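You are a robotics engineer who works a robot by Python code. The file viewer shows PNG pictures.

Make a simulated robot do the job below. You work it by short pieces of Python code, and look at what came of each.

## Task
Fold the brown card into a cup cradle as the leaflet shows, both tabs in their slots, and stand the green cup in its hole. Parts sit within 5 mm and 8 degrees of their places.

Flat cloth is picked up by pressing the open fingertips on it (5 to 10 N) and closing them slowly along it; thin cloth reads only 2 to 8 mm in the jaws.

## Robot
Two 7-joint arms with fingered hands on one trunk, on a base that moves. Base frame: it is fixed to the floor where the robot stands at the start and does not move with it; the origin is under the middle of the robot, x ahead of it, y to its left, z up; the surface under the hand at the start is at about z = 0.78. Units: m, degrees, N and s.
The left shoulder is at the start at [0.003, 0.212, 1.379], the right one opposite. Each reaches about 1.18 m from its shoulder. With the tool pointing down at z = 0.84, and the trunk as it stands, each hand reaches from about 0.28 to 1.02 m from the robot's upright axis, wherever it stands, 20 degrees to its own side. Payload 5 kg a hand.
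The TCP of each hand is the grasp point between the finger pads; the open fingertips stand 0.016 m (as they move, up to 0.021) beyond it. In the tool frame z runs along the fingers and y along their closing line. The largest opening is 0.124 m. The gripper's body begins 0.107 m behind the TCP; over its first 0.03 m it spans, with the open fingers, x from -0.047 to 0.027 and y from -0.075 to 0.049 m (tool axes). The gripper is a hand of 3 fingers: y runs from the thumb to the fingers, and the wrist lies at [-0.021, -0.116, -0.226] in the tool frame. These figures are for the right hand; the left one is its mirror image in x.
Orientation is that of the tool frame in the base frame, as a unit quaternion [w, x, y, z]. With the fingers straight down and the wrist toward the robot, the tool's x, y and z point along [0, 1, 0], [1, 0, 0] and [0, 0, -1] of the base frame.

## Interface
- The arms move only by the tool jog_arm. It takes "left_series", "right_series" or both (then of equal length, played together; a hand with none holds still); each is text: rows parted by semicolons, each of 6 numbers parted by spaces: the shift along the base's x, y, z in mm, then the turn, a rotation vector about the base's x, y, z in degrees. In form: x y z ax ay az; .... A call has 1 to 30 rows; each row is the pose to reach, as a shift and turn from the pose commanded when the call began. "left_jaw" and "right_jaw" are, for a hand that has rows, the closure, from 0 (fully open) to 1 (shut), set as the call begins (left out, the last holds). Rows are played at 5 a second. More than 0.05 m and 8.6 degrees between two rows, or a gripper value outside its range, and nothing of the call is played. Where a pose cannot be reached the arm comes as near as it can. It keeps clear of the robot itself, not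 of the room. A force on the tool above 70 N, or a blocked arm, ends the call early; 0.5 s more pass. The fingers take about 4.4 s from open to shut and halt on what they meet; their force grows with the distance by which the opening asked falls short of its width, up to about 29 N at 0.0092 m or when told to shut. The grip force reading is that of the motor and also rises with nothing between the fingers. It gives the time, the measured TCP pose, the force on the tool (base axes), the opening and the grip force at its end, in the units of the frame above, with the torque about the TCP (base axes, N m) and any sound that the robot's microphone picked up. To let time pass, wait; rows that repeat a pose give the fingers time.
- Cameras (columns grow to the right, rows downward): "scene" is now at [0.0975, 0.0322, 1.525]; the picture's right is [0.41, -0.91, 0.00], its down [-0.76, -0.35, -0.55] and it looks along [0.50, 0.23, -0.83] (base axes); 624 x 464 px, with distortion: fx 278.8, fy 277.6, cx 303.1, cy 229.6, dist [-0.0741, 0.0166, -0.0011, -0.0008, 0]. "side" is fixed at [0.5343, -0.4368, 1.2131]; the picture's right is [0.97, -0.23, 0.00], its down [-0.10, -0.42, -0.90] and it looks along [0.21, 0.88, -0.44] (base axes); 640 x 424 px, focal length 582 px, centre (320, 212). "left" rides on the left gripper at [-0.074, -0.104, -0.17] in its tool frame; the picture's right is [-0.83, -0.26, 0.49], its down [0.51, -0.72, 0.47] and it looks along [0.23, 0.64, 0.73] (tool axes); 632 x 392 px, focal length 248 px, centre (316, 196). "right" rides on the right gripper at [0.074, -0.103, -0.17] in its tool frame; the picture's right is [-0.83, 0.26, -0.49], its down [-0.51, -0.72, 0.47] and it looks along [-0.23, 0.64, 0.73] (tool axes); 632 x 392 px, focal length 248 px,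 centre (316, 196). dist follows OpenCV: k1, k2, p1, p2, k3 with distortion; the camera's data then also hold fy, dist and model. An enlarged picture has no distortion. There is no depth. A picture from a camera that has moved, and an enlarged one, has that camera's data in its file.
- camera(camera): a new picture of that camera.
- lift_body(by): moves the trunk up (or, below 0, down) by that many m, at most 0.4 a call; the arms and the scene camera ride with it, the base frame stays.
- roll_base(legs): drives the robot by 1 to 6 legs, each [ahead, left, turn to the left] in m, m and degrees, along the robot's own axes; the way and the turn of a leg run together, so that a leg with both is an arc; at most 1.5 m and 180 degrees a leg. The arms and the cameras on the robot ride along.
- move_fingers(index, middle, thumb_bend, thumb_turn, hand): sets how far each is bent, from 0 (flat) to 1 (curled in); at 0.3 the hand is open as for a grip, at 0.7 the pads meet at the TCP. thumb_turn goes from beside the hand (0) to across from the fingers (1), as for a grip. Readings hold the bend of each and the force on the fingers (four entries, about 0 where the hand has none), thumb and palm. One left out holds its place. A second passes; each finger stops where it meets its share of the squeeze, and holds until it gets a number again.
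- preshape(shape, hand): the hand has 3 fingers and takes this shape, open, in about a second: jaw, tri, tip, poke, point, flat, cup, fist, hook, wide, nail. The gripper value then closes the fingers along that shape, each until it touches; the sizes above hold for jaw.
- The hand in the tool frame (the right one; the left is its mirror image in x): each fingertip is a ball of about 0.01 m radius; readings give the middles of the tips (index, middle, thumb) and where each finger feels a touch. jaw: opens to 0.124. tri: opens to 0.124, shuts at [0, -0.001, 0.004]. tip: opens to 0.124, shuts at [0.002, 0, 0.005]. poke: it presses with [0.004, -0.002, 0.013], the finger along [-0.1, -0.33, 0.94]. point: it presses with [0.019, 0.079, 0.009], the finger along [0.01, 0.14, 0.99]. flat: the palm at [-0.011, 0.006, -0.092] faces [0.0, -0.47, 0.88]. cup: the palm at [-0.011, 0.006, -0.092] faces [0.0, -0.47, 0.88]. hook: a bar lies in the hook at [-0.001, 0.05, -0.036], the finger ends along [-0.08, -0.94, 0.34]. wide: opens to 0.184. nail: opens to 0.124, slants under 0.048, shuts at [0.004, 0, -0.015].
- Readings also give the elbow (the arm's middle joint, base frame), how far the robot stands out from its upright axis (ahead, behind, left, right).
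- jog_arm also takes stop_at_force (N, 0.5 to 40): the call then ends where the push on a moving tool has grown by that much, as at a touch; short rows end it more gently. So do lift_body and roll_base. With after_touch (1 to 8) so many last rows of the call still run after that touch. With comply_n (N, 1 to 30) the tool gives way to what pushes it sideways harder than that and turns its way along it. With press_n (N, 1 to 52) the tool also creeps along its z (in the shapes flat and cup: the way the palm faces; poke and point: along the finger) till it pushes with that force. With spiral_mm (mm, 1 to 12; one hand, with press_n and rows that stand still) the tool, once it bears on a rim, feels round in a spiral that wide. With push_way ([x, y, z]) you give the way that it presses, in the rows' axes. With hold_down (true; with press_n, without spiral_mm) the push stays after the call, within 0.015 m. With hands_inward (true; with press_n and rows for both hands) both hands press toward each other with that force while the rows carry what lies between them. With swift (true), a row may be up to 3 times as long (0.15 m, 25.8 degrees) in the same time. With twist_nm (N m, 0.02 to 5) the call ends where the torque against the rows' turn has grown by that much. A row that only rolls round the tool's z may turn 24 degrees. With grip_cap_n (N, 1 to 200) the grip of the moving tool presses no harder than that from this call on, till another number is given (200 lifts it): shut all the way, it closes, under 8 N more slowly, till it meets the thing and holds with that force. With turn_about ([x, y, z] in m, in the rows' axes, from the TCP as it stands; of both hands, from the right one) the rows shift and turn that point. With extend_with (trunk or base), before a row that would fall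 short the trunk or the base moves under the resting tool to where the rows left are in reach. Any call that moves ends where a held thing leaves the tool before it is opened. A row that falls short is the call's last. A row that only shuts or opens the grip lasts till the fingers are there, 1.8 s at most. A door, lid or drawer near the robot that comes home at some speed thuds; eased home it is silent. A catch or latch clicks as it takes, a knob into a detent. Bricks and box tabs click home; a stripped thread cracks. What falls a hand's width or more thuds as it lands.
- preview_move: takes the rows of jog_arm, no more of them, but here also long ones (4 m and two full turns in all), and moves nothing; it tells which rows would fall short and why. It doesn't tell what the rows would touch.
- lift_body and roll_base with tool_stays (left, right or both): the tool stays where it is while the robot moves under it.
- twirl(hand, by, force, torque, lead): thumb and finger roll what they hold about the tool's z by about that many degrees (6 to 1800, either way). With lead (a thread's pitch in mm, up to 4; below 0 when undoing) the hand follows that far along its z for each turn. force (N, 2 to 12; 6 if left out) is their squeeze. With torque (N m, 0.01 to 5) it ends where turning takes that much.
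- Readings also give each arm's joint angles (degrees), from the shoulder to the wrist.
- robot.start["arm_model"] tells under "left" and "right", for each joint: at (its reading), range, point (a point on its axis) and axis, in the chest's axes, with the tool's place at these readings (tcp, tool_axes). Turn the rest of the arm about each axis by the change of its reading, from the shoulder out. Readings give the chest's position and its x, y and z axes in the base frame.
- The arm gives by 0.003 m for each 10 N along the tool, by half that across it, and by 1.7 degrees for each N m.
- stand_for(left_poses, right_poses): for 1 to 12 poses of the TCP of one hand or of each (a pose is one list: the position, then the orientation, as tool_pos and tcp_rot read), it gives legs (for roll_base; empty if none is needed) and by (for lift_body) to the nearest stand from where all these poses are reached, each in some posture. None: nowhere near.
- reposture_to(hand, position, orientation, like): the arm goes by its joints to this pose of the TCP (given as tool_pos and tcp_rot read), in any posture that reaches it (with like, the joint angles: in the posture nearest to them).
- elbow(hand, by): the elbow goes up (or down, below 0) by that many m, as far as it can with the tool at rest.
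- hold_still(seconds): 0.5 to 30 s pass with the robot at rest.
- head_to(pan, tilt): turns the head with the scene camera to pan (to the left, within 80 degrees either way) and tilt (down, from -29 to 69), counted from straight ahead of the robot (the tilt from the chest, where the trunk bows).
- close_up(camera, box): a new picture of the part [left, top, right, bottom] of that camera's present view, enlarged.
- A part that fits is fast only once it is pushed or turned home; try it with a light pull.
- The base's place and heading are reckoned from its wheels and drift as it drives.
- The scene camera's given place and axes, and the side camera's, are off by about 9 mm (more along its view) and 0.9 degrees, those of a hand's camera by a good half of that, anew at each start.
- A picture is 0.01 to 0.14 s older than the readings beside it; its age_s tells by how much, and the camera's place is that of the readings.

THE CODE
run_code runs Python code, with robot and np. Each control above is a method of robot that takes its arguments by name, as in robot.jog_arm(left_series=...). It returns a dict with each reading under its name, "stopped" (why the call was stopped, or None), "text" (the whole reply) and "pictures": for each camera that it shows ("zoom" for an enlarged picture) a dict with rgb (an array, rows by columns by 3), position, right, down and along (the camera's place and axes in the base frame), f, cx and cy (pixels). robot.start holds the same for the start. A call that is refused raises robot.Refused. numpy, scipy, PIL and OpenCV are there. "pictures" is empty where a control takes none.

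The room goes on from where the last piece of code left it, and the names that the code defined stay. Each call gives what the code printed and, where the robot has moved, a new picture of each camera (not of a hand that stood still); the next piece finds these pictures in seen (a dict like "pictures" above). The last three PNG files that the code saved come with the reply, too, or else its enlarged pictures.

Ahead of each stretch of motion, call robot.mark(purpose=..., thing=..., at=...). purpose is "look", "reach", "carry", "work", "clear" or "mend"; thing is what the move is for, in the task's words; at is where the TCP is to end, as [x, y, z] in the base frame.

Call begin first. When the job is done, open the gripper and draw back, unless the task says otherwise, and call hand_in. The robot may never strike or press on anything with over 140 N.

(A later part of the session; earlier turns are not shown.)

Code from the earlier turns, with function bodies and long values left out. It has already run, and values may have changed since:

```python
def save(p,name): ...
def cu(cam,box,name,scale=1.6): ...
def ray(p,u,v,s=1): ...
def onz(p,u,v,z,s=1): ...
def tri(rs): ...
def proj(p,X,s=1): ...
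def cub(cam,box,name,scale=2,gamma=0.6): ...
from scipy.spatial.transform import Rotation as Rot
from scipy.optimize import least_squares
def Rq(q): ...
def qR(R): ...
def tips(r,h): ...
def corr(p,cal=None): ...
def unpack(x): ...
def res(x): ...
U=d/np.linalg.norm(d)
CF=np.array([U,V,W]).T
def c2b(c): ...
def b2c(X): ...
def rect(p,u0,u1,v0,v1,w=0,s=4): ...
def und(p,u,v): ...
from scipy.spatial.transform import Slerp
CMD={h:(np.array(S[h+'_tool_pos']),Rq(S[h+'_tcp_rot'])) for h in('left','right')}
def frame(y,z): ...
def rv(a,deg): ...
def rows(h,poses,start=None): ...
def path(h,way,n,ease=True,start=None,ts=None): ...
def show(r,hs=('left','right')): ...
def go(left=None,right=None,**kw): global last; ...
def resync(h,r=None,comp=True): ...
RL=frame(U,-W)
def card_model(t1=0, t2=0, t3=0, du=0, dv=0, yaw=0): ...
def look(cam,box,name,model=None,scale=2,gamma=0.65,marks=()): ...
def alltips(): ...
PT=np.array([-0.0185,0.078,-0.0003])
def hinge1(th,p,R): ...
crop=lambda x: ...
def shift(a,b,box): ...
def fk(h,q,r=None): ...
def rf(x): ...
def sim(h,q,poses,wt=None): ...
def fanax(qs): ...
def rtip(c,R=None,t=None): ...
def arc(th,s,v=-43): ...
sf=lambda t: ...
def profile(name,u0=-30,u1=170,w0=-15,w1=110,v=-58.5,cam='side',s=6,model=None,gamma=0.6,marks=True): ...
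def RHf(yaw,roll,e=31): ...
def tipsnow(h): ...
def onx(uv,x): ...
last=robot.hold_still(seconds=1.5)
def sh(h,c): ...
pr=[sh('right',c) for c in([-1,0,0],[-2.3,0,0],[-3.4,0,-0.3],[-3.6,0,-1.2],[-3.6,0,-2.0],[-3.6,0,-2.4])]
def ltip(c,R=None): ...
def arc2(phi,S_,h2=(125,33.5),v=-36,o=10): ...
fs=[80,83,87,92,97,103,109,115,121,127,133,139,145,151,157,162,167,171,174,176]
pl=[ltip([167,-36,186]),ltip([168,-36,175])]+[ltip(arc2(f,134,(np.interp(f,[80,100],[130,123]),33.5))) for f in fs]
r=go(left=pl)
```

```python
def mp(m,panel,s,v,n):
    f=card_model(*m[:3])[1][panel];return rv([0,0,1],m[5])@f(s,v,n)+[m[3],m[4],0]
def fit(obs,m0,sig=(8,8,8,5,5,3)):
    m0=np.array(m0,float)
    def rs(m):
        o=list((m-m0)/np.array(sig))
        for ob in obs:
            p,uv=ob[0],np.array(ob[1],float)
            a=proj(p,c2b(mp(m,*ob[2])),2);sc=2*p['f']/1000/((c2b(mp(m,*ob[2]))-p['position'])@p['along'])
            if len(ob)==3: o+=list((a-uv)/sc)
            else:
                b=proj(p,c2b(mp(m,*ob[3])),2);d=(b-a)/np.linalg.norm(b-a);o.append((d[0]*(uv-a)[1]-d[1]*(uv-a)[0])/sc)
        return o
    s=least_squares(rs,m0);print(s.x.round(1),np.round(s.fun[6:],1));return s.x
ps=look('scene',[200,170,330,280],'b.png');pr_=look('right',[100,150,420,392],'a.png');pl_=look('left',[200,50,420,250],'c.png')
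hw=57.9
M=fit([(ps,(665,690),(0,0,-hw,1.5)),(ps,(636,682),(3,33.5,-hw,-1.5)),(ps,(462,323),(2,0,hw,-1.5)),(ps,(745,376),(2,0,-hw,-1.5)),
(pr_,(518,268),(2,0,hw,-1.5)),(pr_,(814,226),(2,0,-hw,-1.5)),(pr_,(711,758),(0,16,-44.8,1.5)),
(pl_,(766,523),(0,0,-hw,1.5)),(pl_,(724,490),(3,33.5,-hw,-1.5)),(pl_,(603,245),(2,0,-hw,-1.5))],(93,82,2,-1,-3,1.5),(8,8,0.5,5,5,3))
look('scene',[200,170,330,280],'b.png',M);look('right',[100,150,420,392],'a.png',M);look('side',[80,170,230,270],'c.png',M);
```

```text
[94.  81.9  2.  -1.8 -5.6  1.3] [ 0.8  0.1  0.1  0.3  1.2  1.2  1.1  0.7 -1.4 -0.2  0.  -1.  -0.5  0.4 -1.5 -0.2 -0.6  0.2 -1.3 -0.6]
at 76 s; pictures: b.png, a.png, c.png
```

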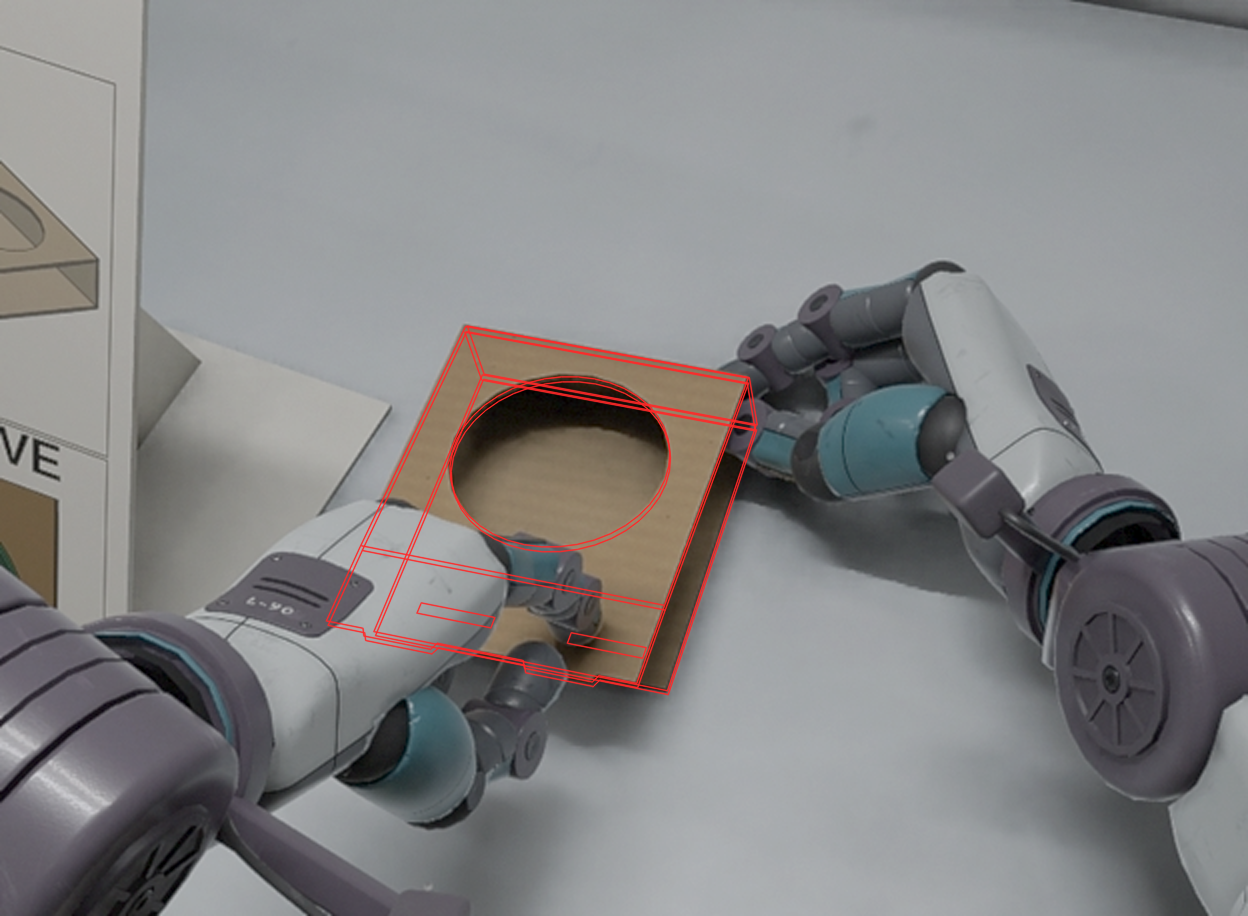

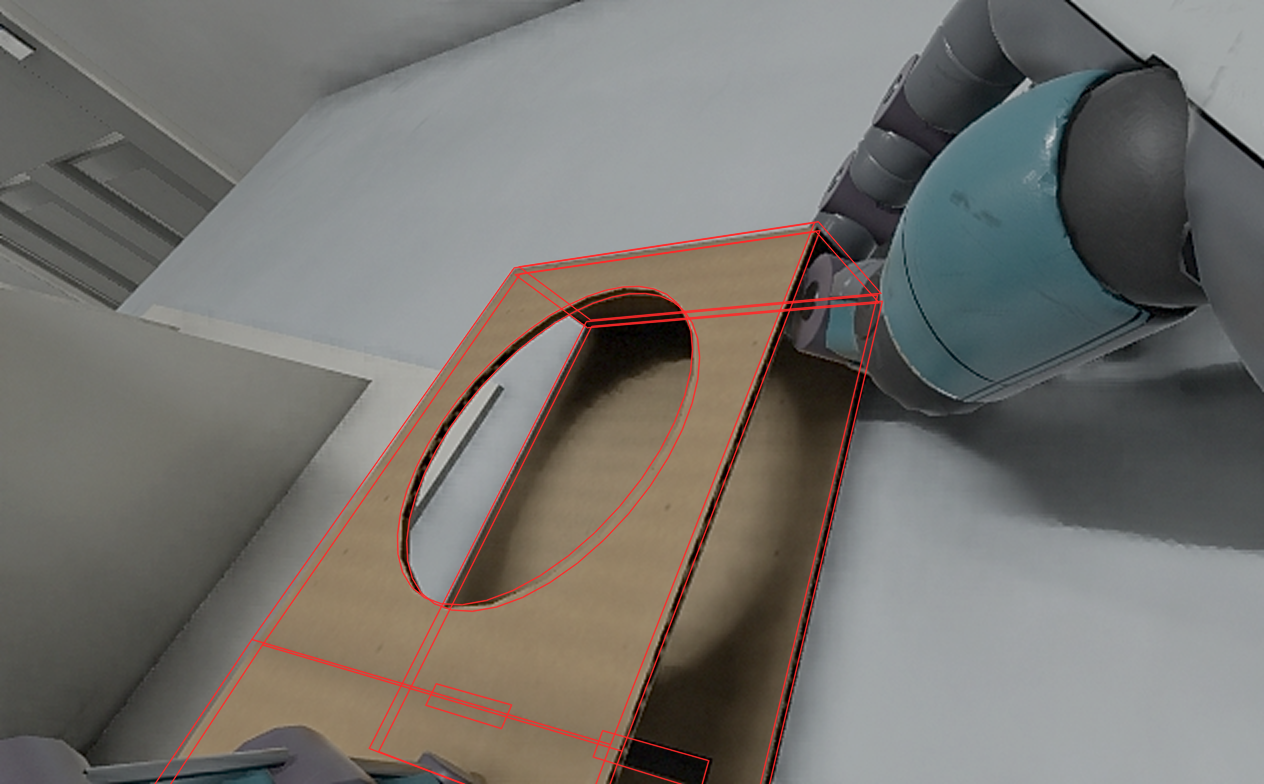

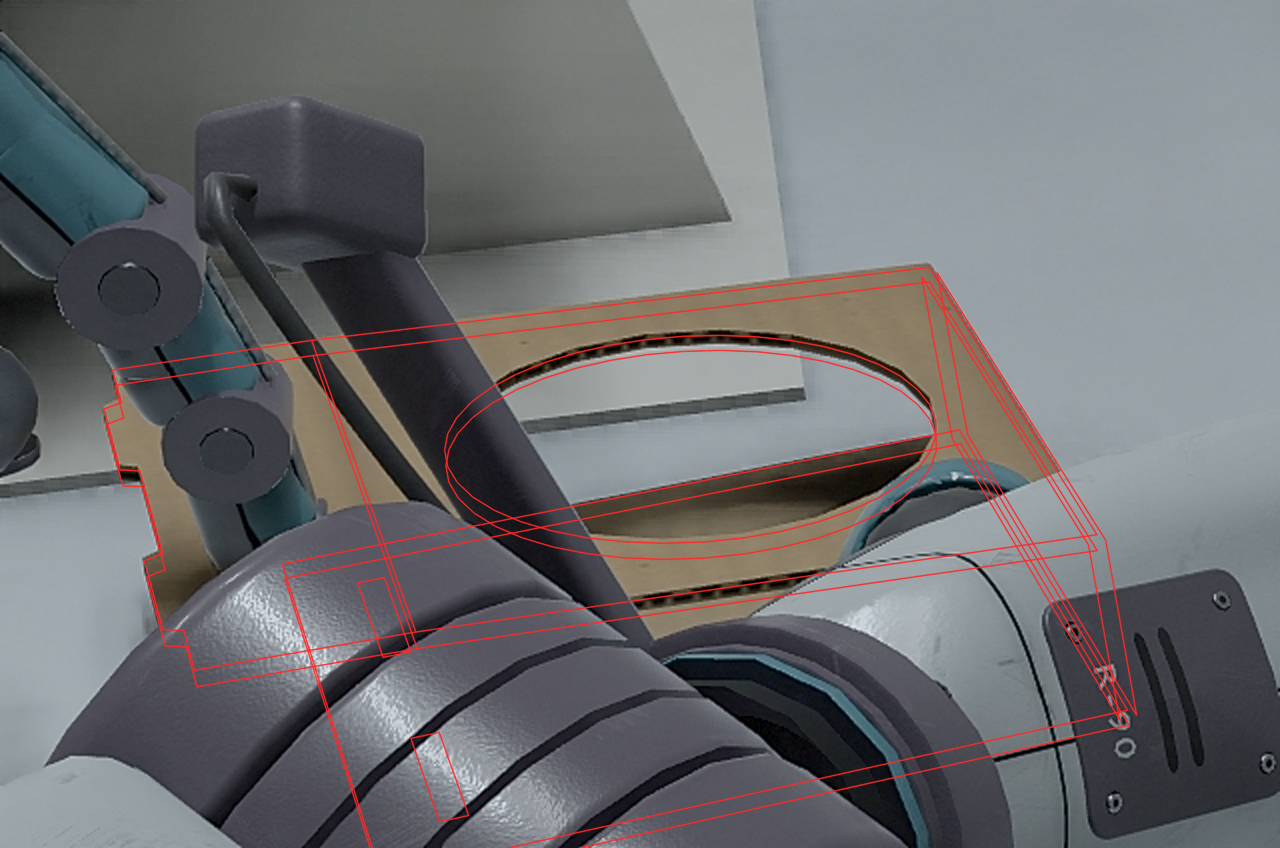

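```python
RB=RHf(7,-4.5,37);TB=np.array([0.002,-0.051,0.004])
tgt=rtip([32.5,-50.5,17],RB,TB);print(b2c(tgt[0]),b2c(tgt[0]+RB@[0.001,0.051,0.007]))
p0_,R0_=CMD['right'];Rm=Slerp([0,1],Rot.from_matrix([R0_,RB]))
pr=[]
for i in range(1,18):
    k=np.clip((i-3)/14,0,1);up=np.array([0,0,0.004*min(i/3,1)])
    pr.append(((p0_+up)*(1-k)+tgt[0]*k,Rm(k).as_matrix()))
a=sim('right',last['right_joint angles'],pr);print(fanax(a).min(),b2c(fk('right',a[-1])[0][3][0]),b2c(fk('right',a[-1])[0][5][0]))
robot.mark(purpose='work',thing='brown card',at=pr[-1][0].tolist())
r=go(right=pr,right_jaw=0.34);print(r['right_fingertips'])
ps=look('scene',[200,170,330,280],'b.png',M,marks=alltips());pr_=look('right',[100,130,420,392],'a.png',M,marks=alltips());pl_=look('left',[250,70,420,230],'c.png',M,marks=alltips())
```

```text
[ 83.4367 -48.677   21.8089] [133.4118 -36.302   22.4068]
0.221 [-349.2371 -547.448   154.1613] [ -16.8713 -255.3907  131.0429]
t 79.9 stopped None {'left_touch': [[-0.0193, 0.0778, 0.0094], None, None], 'right_touch': [None, None, [-0.0071, -0.0576, 0.0145]], "right joints allow a turn about the tool's z of": [170.0, -20.0]}
left tcp [-87.1 -17.8  51.9] cmd [-88.  -17.5  52.5] rot err [-0.1 -0.2 -0.2] F [-0.4 -0.1  1.4] open 0.0001 grip 0.0 ff [0.3, 0.0, 0.0, 0.0, 0.0, 0.0] bend [0.28, 1.0, 0.99, 0.87]
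   tips [[-9.0, -36.9, 50.9], [-96.2, -3.7, 122.1], [-50.4, -41.4, 84.4]] elbow [-613.  162.  213.] q [-26.5, 23.6, 7.2, 137.0, 9.8, -68.3, 24.0]
right tcp [ 83.8 -46.2  19.9] cmd [ 83.4 -48.7  21.8] rot err [ 0.4  0.  -0. ] F [-0.2  0.   0.7] open 0.0824 grip 0.0 ff [0.0, 0.0, 0.0, 0.1, 0.5, 0.0] bend [0.43, 0.93, 0.43, 0.99]
   tips [[134.1, -35.8, 20.6], [83.7, -99.7, 43.3], [32.6, -48.9, 13.4]] elbow [-349. -548.  152.] q [25.7, 7.1, -54.6, 85.7, 37.4, -28.2, 42.3]
[[-0.0002, 0.0511, 0.0054], [-0.0126, -0.0047, -0.0568], [0.0001, -0.0515, 0.0043]]
at 80 s; pictures: scene, right, left, side, b.png, a.png, c.png
```

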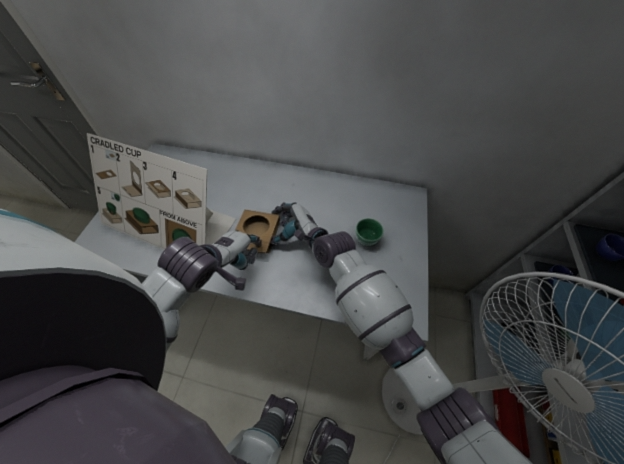

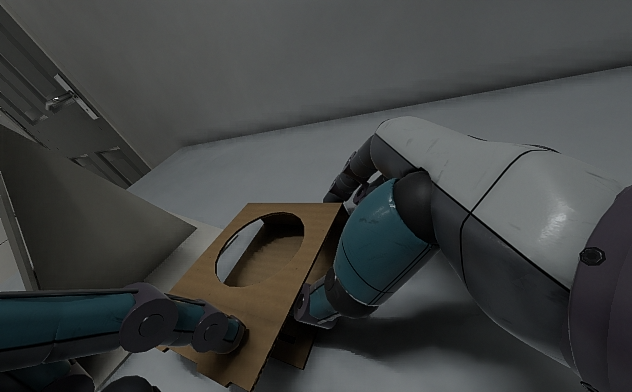

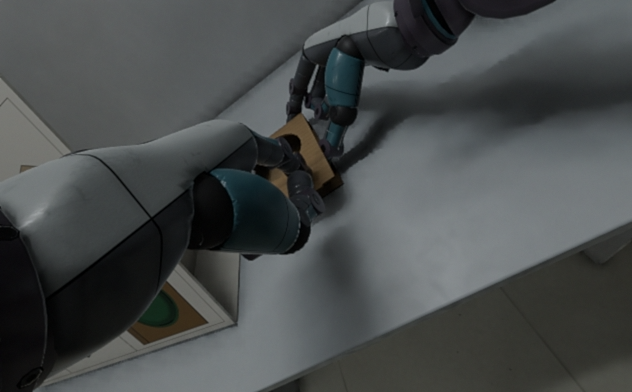

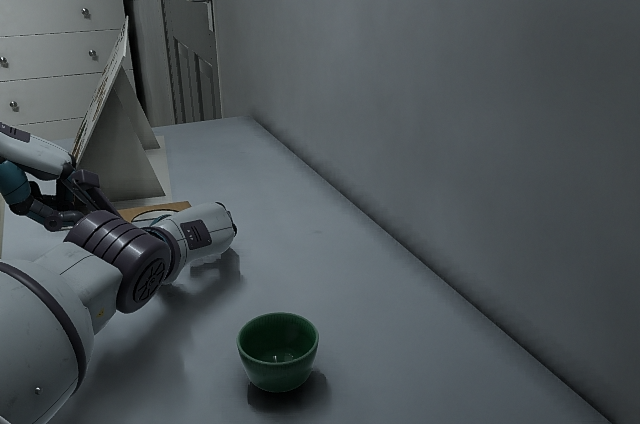

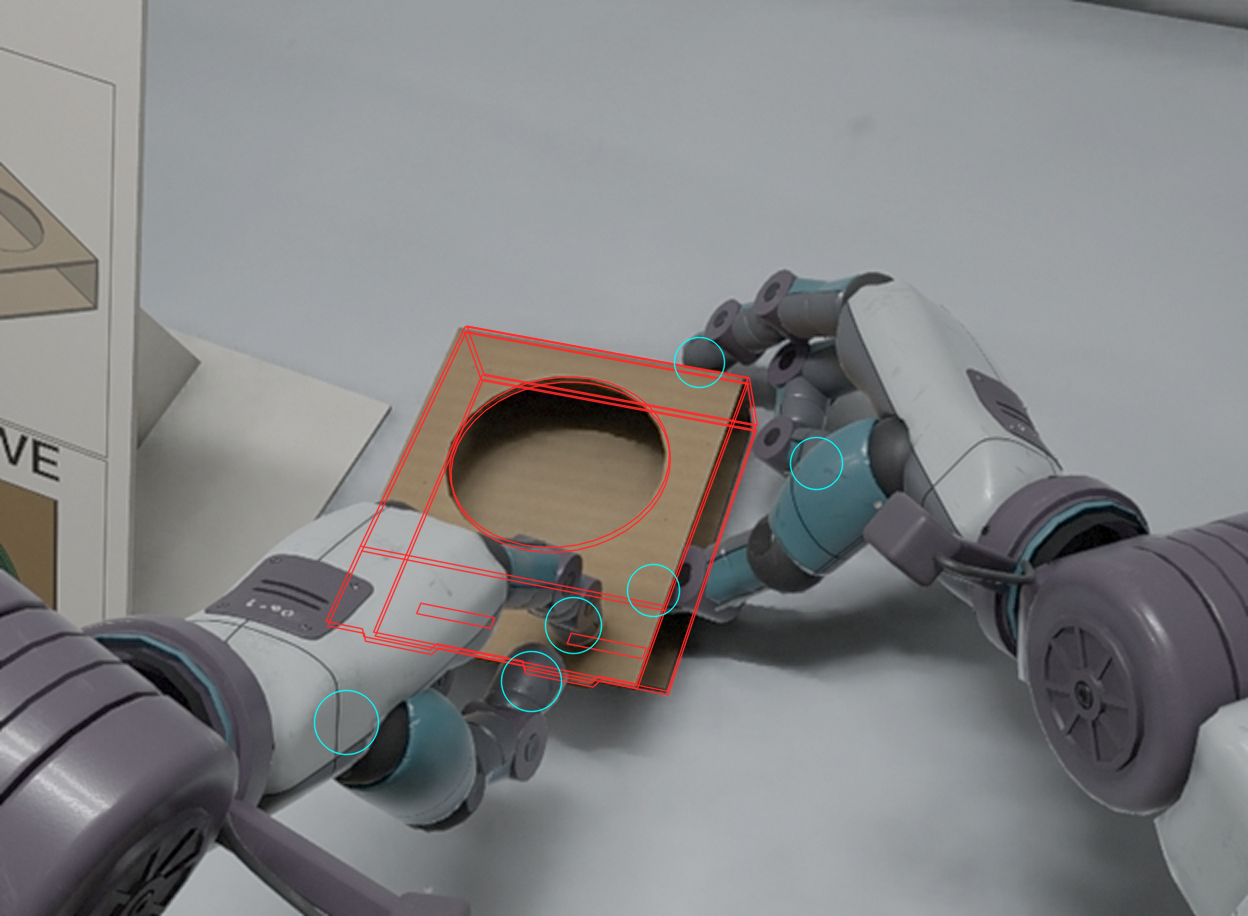

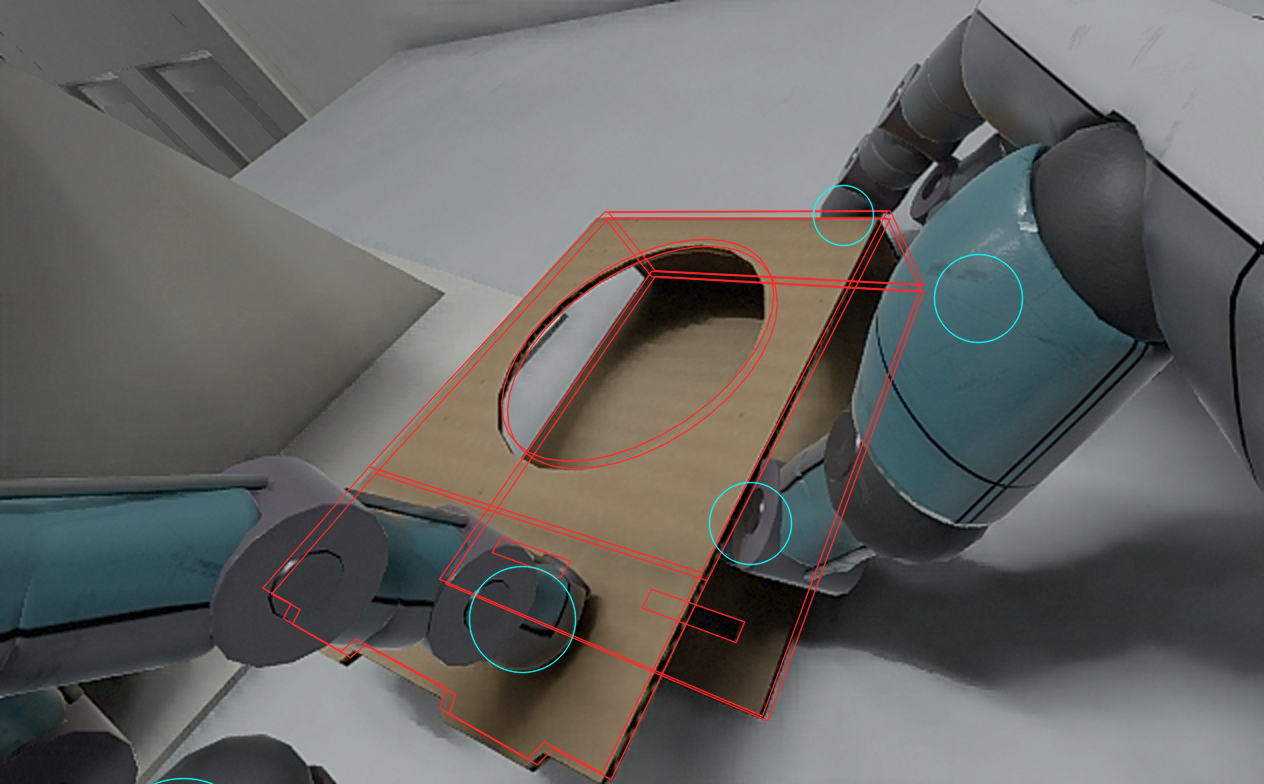

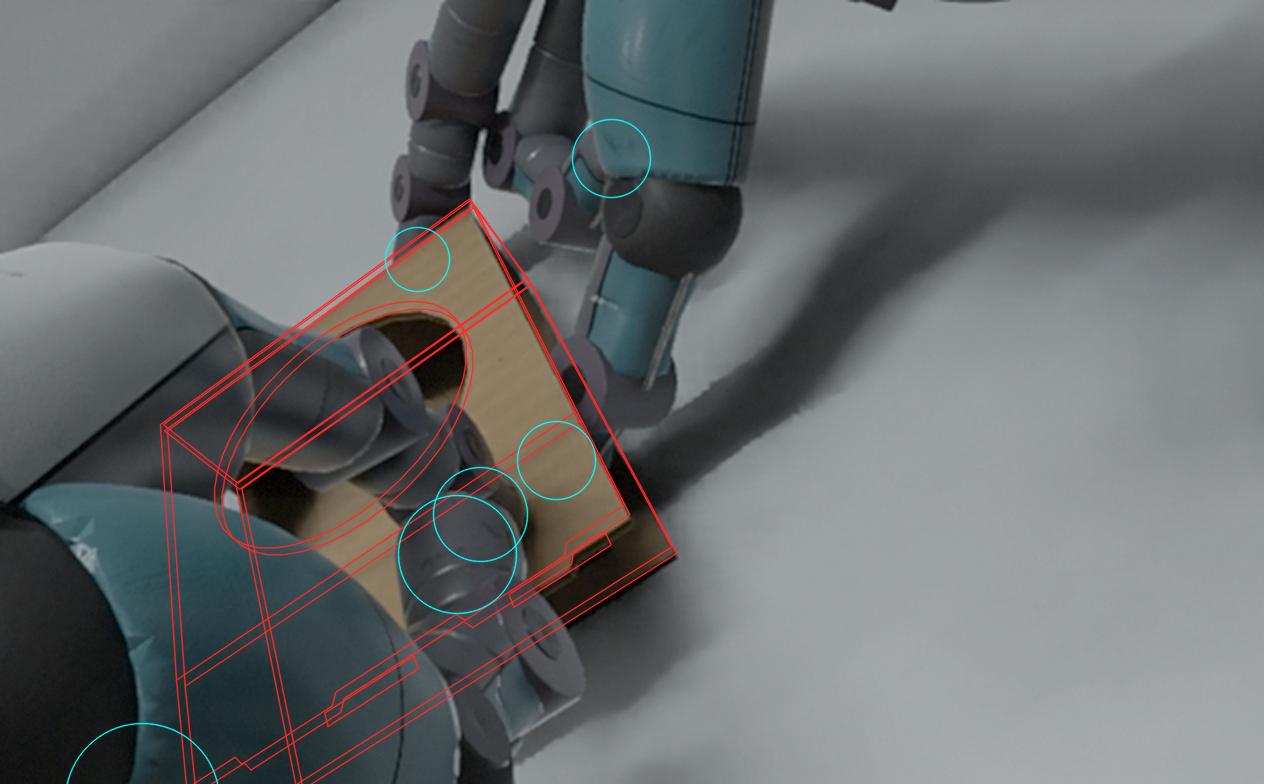

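```python
r=go(right=[sh('right',c) for c in([0,0,-1],[0,0,-2],[0,0,-2.8])])
def arc3(th,s,h3,v=-38,o=10): return arc2(180+th,s,h3,v,o)
pl=[ltip([-12.5,-36.5,50])]+[ltip(arc3(t,s,(6,38.5))) for t,s in((3,21),(9,22),(15,23),(22,23.5),(29,24),(36,24),(42,24),(46,24))]
print(np.round([b2c(p+R@PT) for p,R in pl]).tolist())
robot.mark(purpose='work',thing='brown card',at=ltip([2,-38,14])[0].tolist())
r=go(left=pl)
M[:3]=[96,81,49]
ps=look('scene',[200,170,330,280],'b.png',M,marks=alltips());pr_=look('right',[150,180,380,392],'a.png',M,marks=alltips());pl_=look('left',[250,70,420,230],'c.png',M,marks=alltips())
```

```text
t 81.0 stopped None {'left_touch': [[-0.0188, 0.0782, 0.0093], None, None], 'right_touch': [None, None, [-0.0059, -0.0568, 0.0149]], "right joints allow a turn about the tool's z of": [170.0, -20.0]}
left tcp [-87.2 -18.   51.9] cmd [-88.  -17.5  52.5] rot err [-0.1 -0.2 -0.3] F [-0.2 -0.5 -0.5] open 0.1193 grip 0.0 ff [0.4, 0.1, 0.1, 0.0, 0.0, 0.0] bend [0.28, 1.0, 0.99, 0.87]
   tips [[-9.8, -37.8, 52.0], [-96.3, -3.8, 122.1], [-50.6, -41.6, 84.4]] elbow [-613.  162.  213.] q [-26.5, 23.6, 7.1, 136.9, 9.8, -68.3, 24.0]
right tcp [ 82.9 -47.6  19. ] cmd [ 83.4 -48.7  19. ] rot err [ 0.3  0.1 -0.1] F [ 1.2 -0.9  3.3] open 0.081 grip 0.2 ff [0.1, 0.1, 0.0, 0.0, 3.3, 0.0] bend [0.43, 0.93, 0.44, 0.99]
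   tips [[133.2, -37.3, 19.6], [82.7, -101.0, 42.4], [31.5, -49.0, 14.6]] elbow [-351. -545.  151.] q [25.7, 7.2, -54.8, 85.5, 37.8, -28.1, 42.2]
[[-13.0, -37.0, 50.0], [-15.0, -38.0, 47.0], [-17.0, -38.0, 45.0], [-19.0, -38.0, 42.0], [-20.0, -38.0, 39.0], [-20.0, -38.0, 36.0], [-19.0, -38.0, 32.0], [-19.0, -38.0, 30.0], [-18.0, -38.0, 28.0]]
t 83.3 stopped None {'left_touch': [[-0.0137, 0.0867, 0.0068], None, None], 'right_touch': [None, None, [-0.0009, -0.0551, 0.0026]], "left joints allow a turn about the tool's z of": [250.0, -40.0]}
left tcp [-94.2 -19.1  33.5] cmd [-95.9 -19.5  27.9] rot err [-0.2 -1.7 -0.2] F [-2.   0.2  8.3] open 0.0 grip 0.0 ff [8.2, 0.0, 0.0, 0.0, 0.0, 0.0] bend [0.28, 1.0, 0.99, 0.87]
   tips [[-16.3, -38.1, 36.3], [-105.1, -4.8, 103.4], [-58.4, -42.6, 67.0]] elbow [-632.  156.  217.] q [-28.6, 22.1, 6.5, 135.2, 7.6, -63.3, 23.8]
right tcp [ 82.5 -47.4  18.9] cmd [ 83.4 -48.7  19. ] rot err [ 0.9  0.5 -0. ] F [ 1.2 -0.9  4.8] open 0.0821 grip 0.0 ff [0.0, 0.0, 0.1, 0.1, 27.0, 0.1] bend [0.43, 0.93, 0.43, 0.99]
   tips [[132.8, -37.0, 19.3], [82.6, -101.1, 41.8], [31.5, -48.8, 13.2]] elbow [-350. -546.  154.] q [25.9, 7.3, -54.9, 85.4, 38.6, -27.8, 42.1]
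at 83 s; pictures: scene, left, side, b.png, a.png, c.png
```

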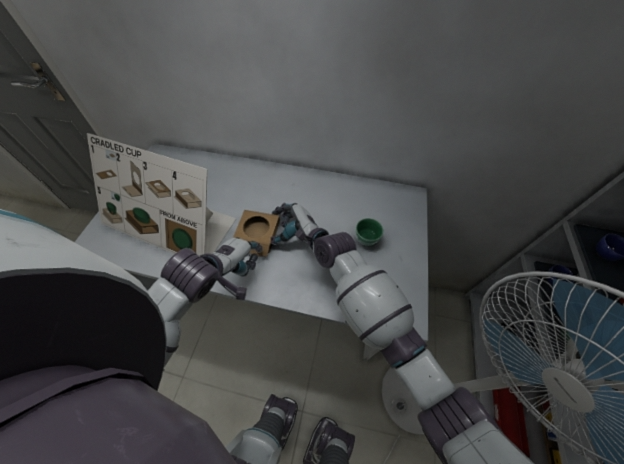

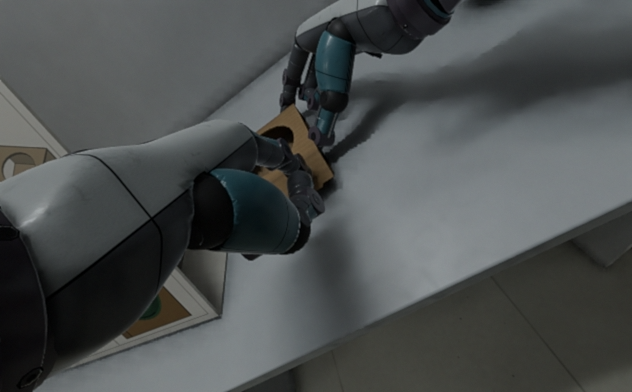

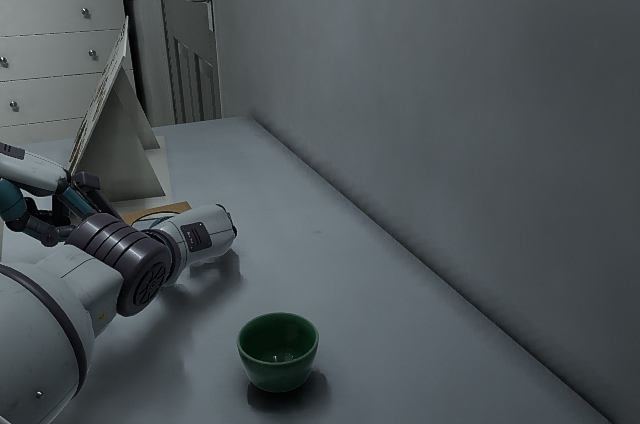

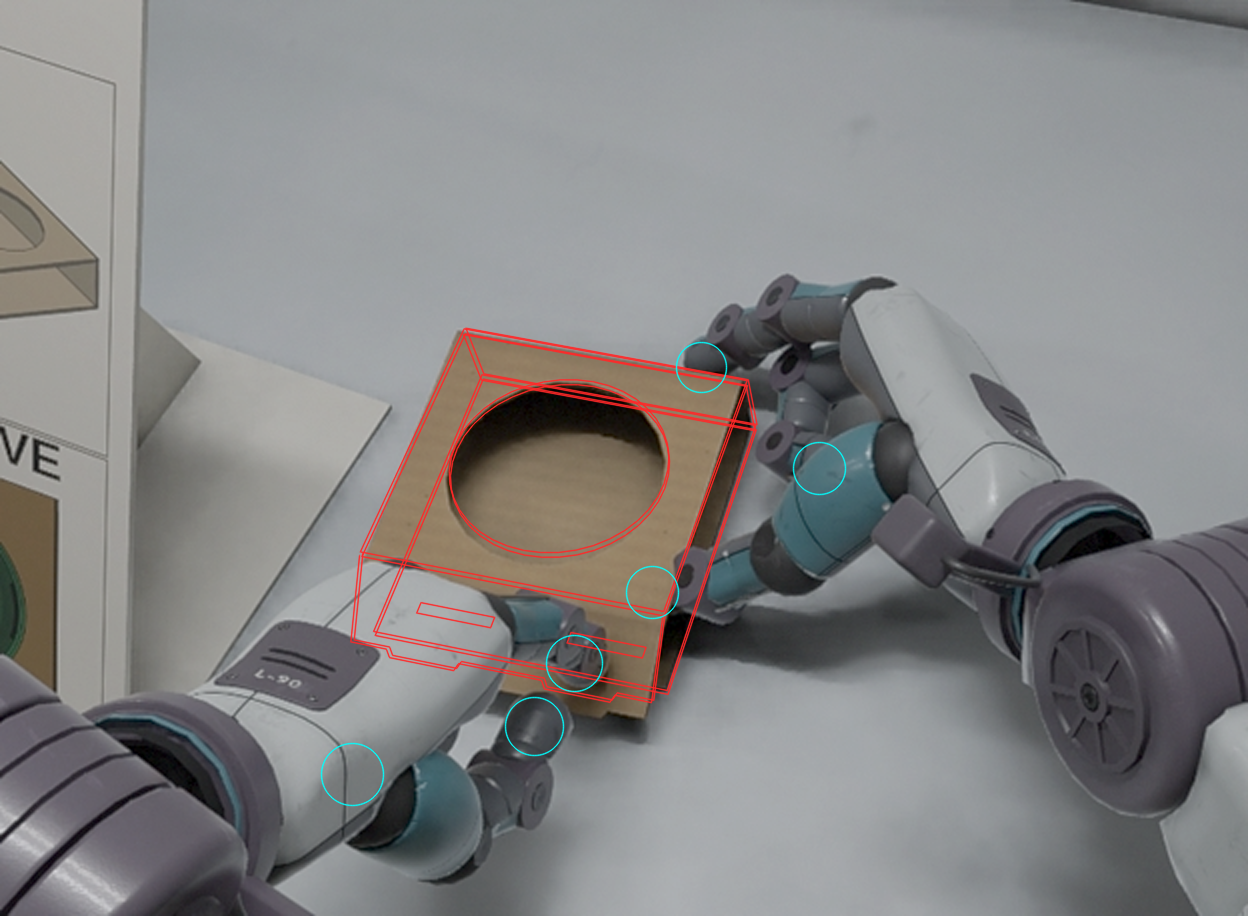

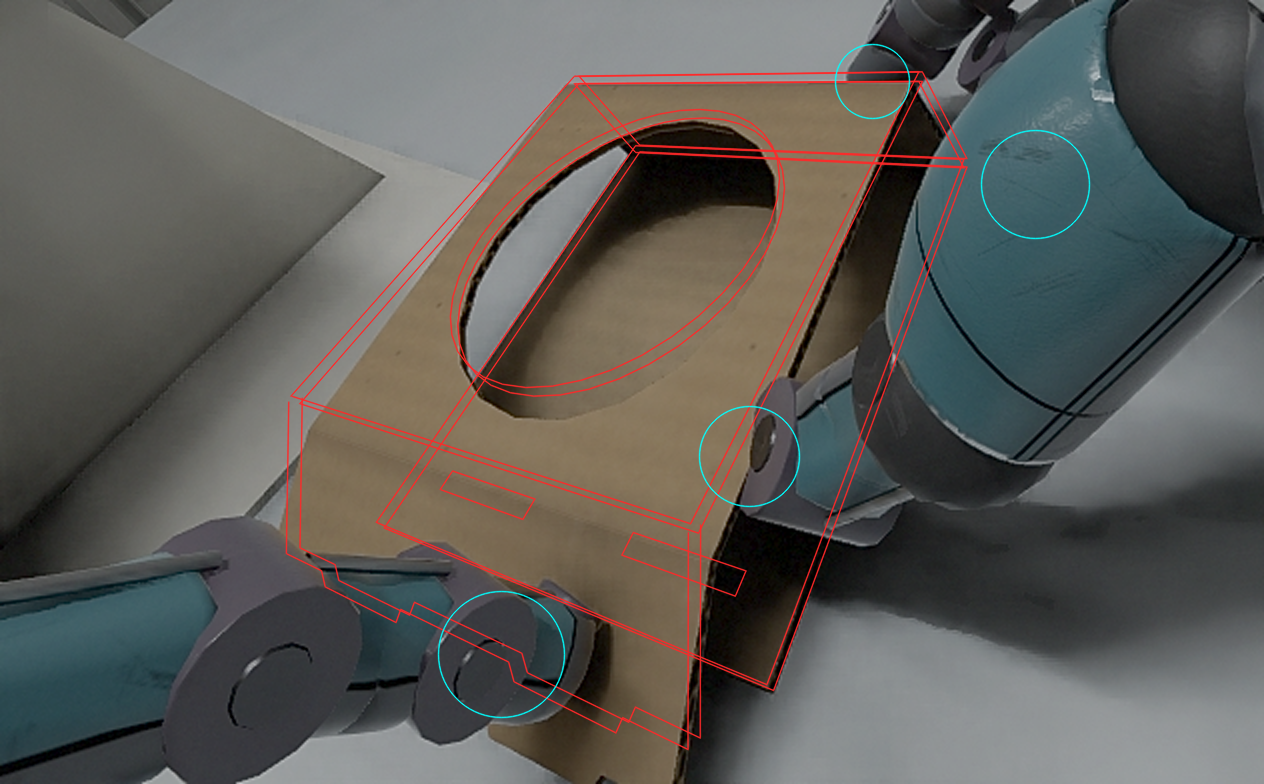

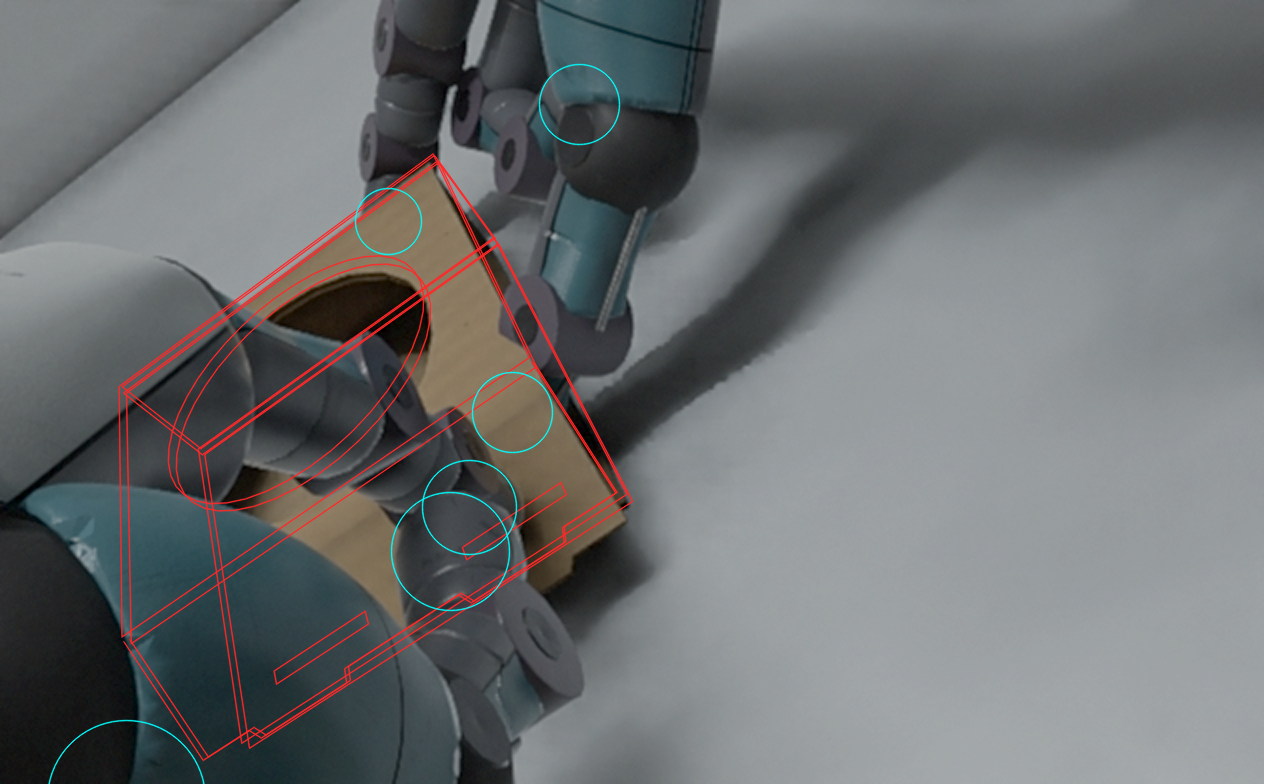

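```python
ps=look('scene',[200,170,330,280],'b.png');pr_=look('right',[150,180,380,392],'a.png');pl_=look('left',[250,70,420,230],'c.png')
M=fit([(ps,(666,691),(0,0,-hw,1.5)),(ps,(646,716),(3,33.5,-hw,-1.5)),(ps,(457,331),(2,0,hw,-1.5)),(ps,(743,382),(2,0,-hw,-1.5)),
(pr_,(573,84),(2,0,hw,-1.5)),(pr_,(915,81),(2,0,-hw,-1.5)),(pr_,(768,685),(0,0,-hw,1.5)),(pr_,(311,425),(3,0,hw,-1.5)),(pr_,(709,562),(3,0,-hw,-1.5)),
(pl_,(625,518),(3,33.5,-hw,-1.5)),(pl_,(431,165),(2,0,-hw,-1.5))],(98,83,25,-1.8,-5.3,1.3),(8,8,10,1,1,0.5))
print('h3',mp(M,3,0,-38,0),'tab',mp(M,3,36.5,-38,0),'under T at thumb',mp(M,2,84,-hw,1.5))
for h in('left','right'):
    print(h,[b2c(np.array(last[h+'_tool_pos'])+Rq(last[h+'_tcp_rot'])@t) for t in last[h+'_touch'] if t is not None])
look('right',[200,270,360,392],'a.png',M);look('scene',[225,215,295,275],'b.png',M);look('left',[280,120,370,210],'c.png');
```

```text
[98.2 83.3 27.6 -2.  -5.2  1.5] [-0.1 -0.5 -0.4  1.4  1.2  0.4  0.1  0.3 -1.3 -1.1 -0.4 -1.2 -0.6 -0.4 -0.6  0.4 -0.4 -0.2  0.3 -0.4  0.1 -1.9]
h3 [  7.6449 -42.9392  30.2214] tab [-24.2382 -43.7804  12.4728] under T at thumb [ 34.9906 -62.1246  29.4276]
left [array([ -7.3938, -33.1324,  29.3492])]
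right [array([ 27.885 , -52.4363,  12.7602])]
at 83 s; pictures: a.png, b.png, c.png
```

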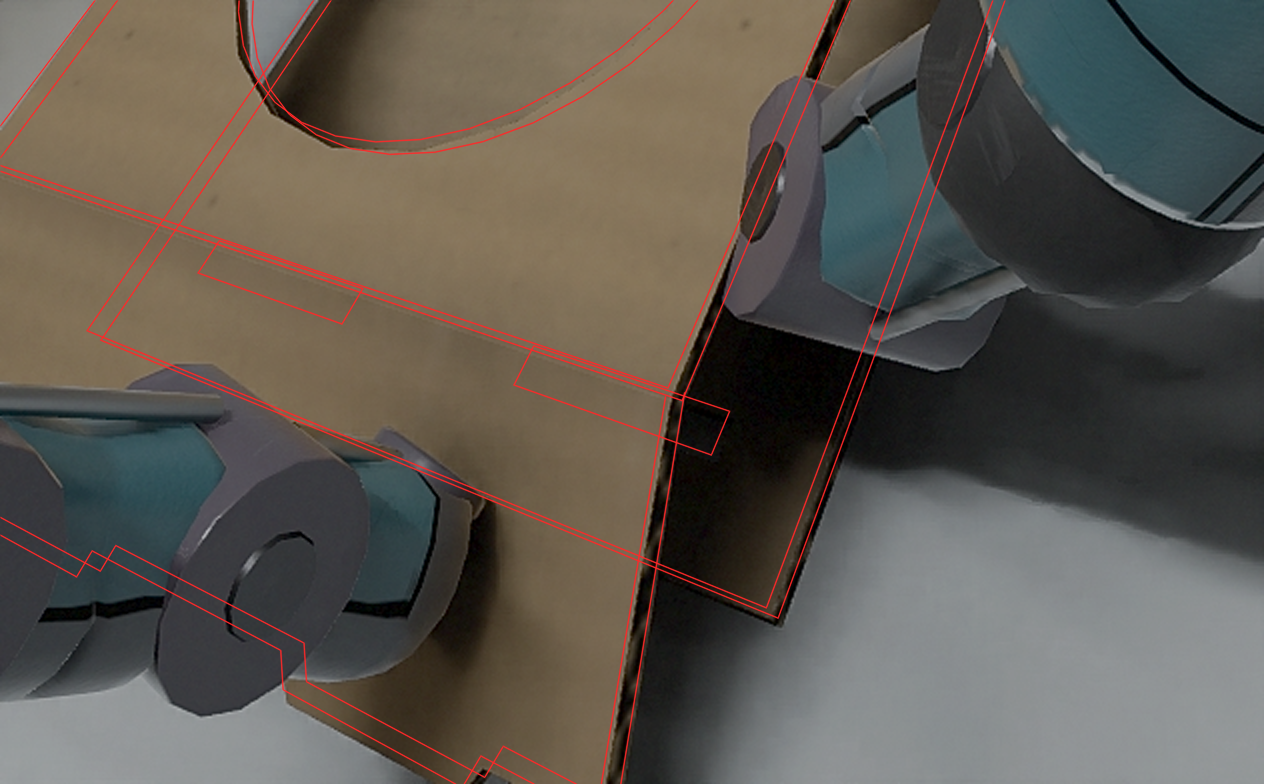

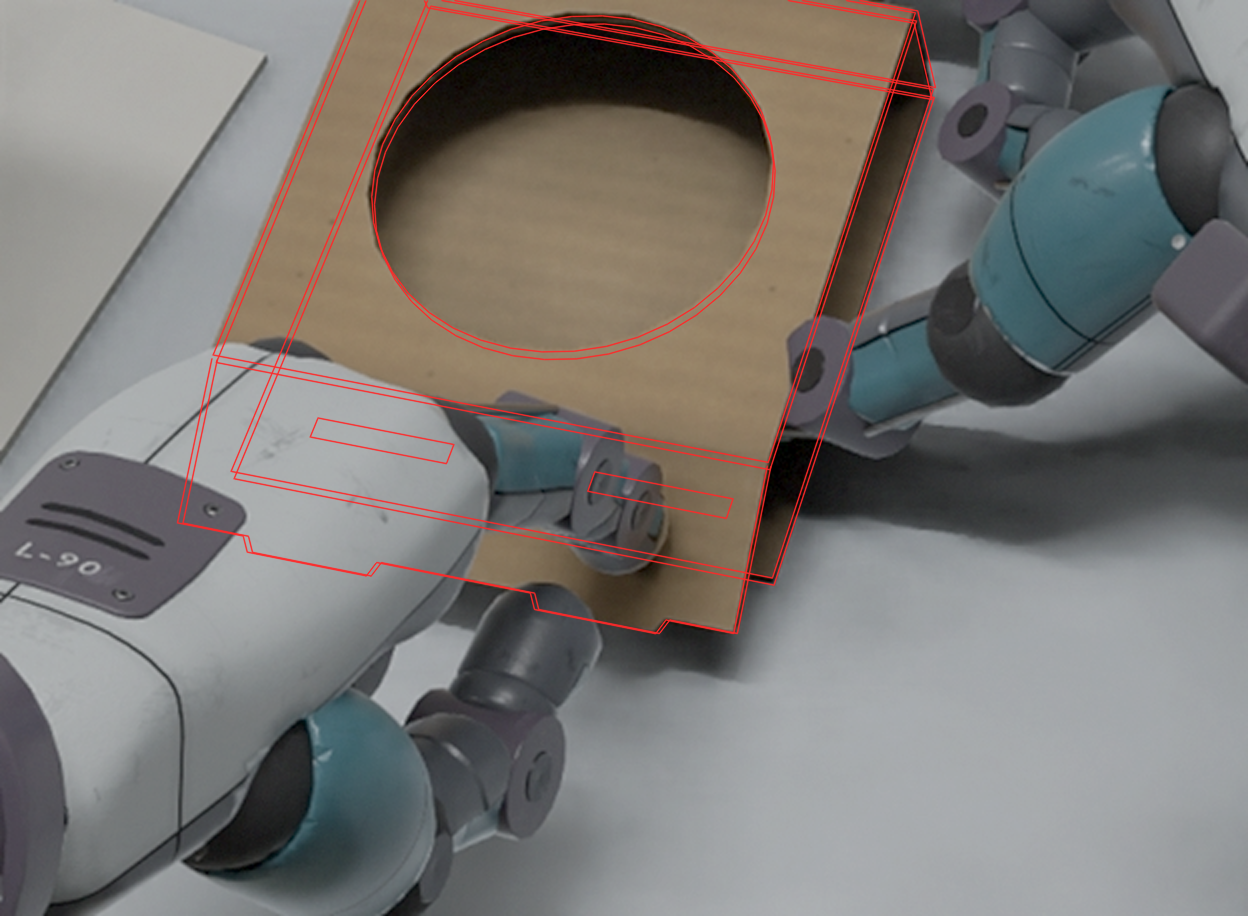

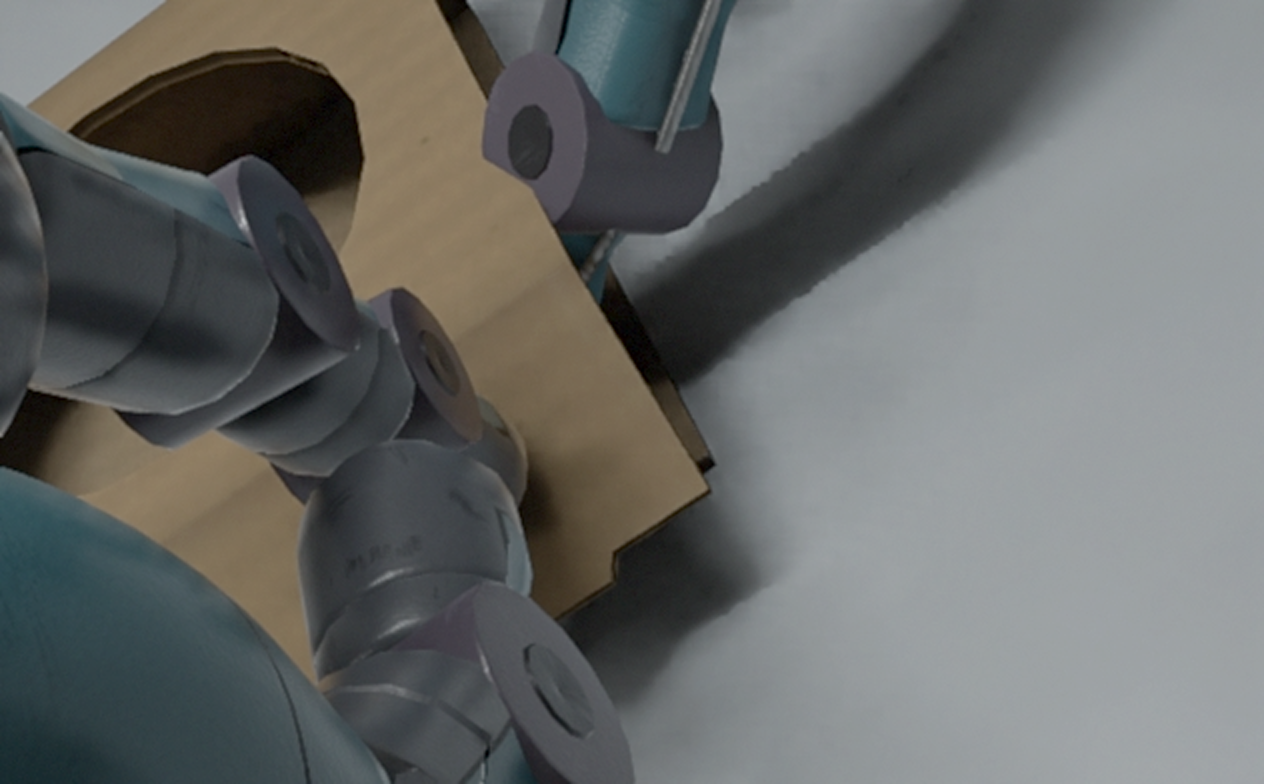

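```python
NL=np.array([9.8,0,-7.0])
def lnail(th,s,h3,F=4,v=-38):
    c=np.array(arc2(180+th,s,h3,v,1.5))-NL;c[2]-=0.9*F*np.cos(np.radians(th));return ltip(c)
def rabout(pose,c,Q,dc=(0,0,0)):
    H=c2b(c);return (H+Q@(pose[0]-H)+CF@np.array(dc)/1000,Q@pose[1])
B0=CMD['right'];NP=[27,-46,0]
seq=[(29,16,34.8,7,0),(29,19.5,35,5.5,0),(30,22.5,35.5,4.5,0),(32,24,36,4,1),(36,24,37,4,2.5),(41,24,38.5,4,4),(46,24,40,4,5.5),(51,24,41,4,7),(56,24,42,4,8),(60,24,42,4,8),(63,24,42,4,8)]
pl=[lnail(t,s,(5.5,w),F) for t,s,w,F,de in seq]
pr=[rabout(B0,NP,rv(U,-de),(0,0,-de*0.25)) for t,s,w,F,de in seq]
print(np.round([b2c(p+R@PT) for p,R in pl]).tolist(),np.degrees(np.arcsin(-pr[-1][1][2,2])))
r=go(left=pl,right=pr)
M[:3]=[96,81,63]
ps=look('scene',[215,195,305,275],'b.png',M);pr_=look('right',[150,180,380,392],'a.png',M);pl_=look('left',[270,90,380,210],'c.png',M)
```

```text
[[-19.0, -38.0, 30.0], [-22.0, -38.0, 30.0], [-25.0, -38.0, 29.0], [-25.0, -38.0, 29.0], [-25.0, -38.0, 28.0], [-23.0, -38.0, 28.0], [-22.0, -38.0, 28.0], [-21.0, -38.0, 28.0], [-19.0, -38.0, 28.0], [-18.0, -38.0, 27.0], [-17.0, -38.0, 27.0]] 44.84909942006731
t 86.0 stopped None {'left_touch': [[-0.0144, 0.0855, 0.0078], None, None], 'right_touch': [None, None, [-0.0037, -0.0559, 0.0057]], "left joints allow a turn about the tool's z of": [210.0, -40.0], "right joints allow a turn about the tool's z of": [160.0, -30.0]}
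left tcp [-94.9 -19.8  26.8] cmd [-94.5 -19.5  26.4] rot err [-0.  -0.3 -0.1] F [-3.9  0.7  2.6] open 0.1188 grip 0.0 ff [4.1, 0.0, 0.1, 0.0, 0.1, 0.0] bend [0.29, 1.0, 0.99, 0.87]
   tips [[-19.6, -38.4, 26.9], [-104.2, -5.7, 97.0], [-58.2, -43.3, 59.4]] elbow [-626.  154.  212.] q [-27.9, 22.3, 6.2, 134.6, 7.9, -64.4, 23.7]
right tcp [ 84.3 -46.6  21. ] cmd [ 83.4 -46.   17.2] rot err [0.5 0.5 0.3] F [ 2.8 -3.   6.5] open 0.0808 grip 0.1 ff [0.0, 0.1, 0.1, 0.0, 16.3, 0.1] bend [0.43, 0.93, 0.44, 1.0]
   tips [[134.6, -35.9, 19.9], [84.8, -96.4, 51.5], [32.6, -52.3, 15.4]] elbow [-346. -529.  152.] q [25.5, 5.0, -53.2, 87.5, 28.4, -37.3, 44.9]
at 86 s; pictures: scene, right, left, side, b.png, a.png, c.png
```

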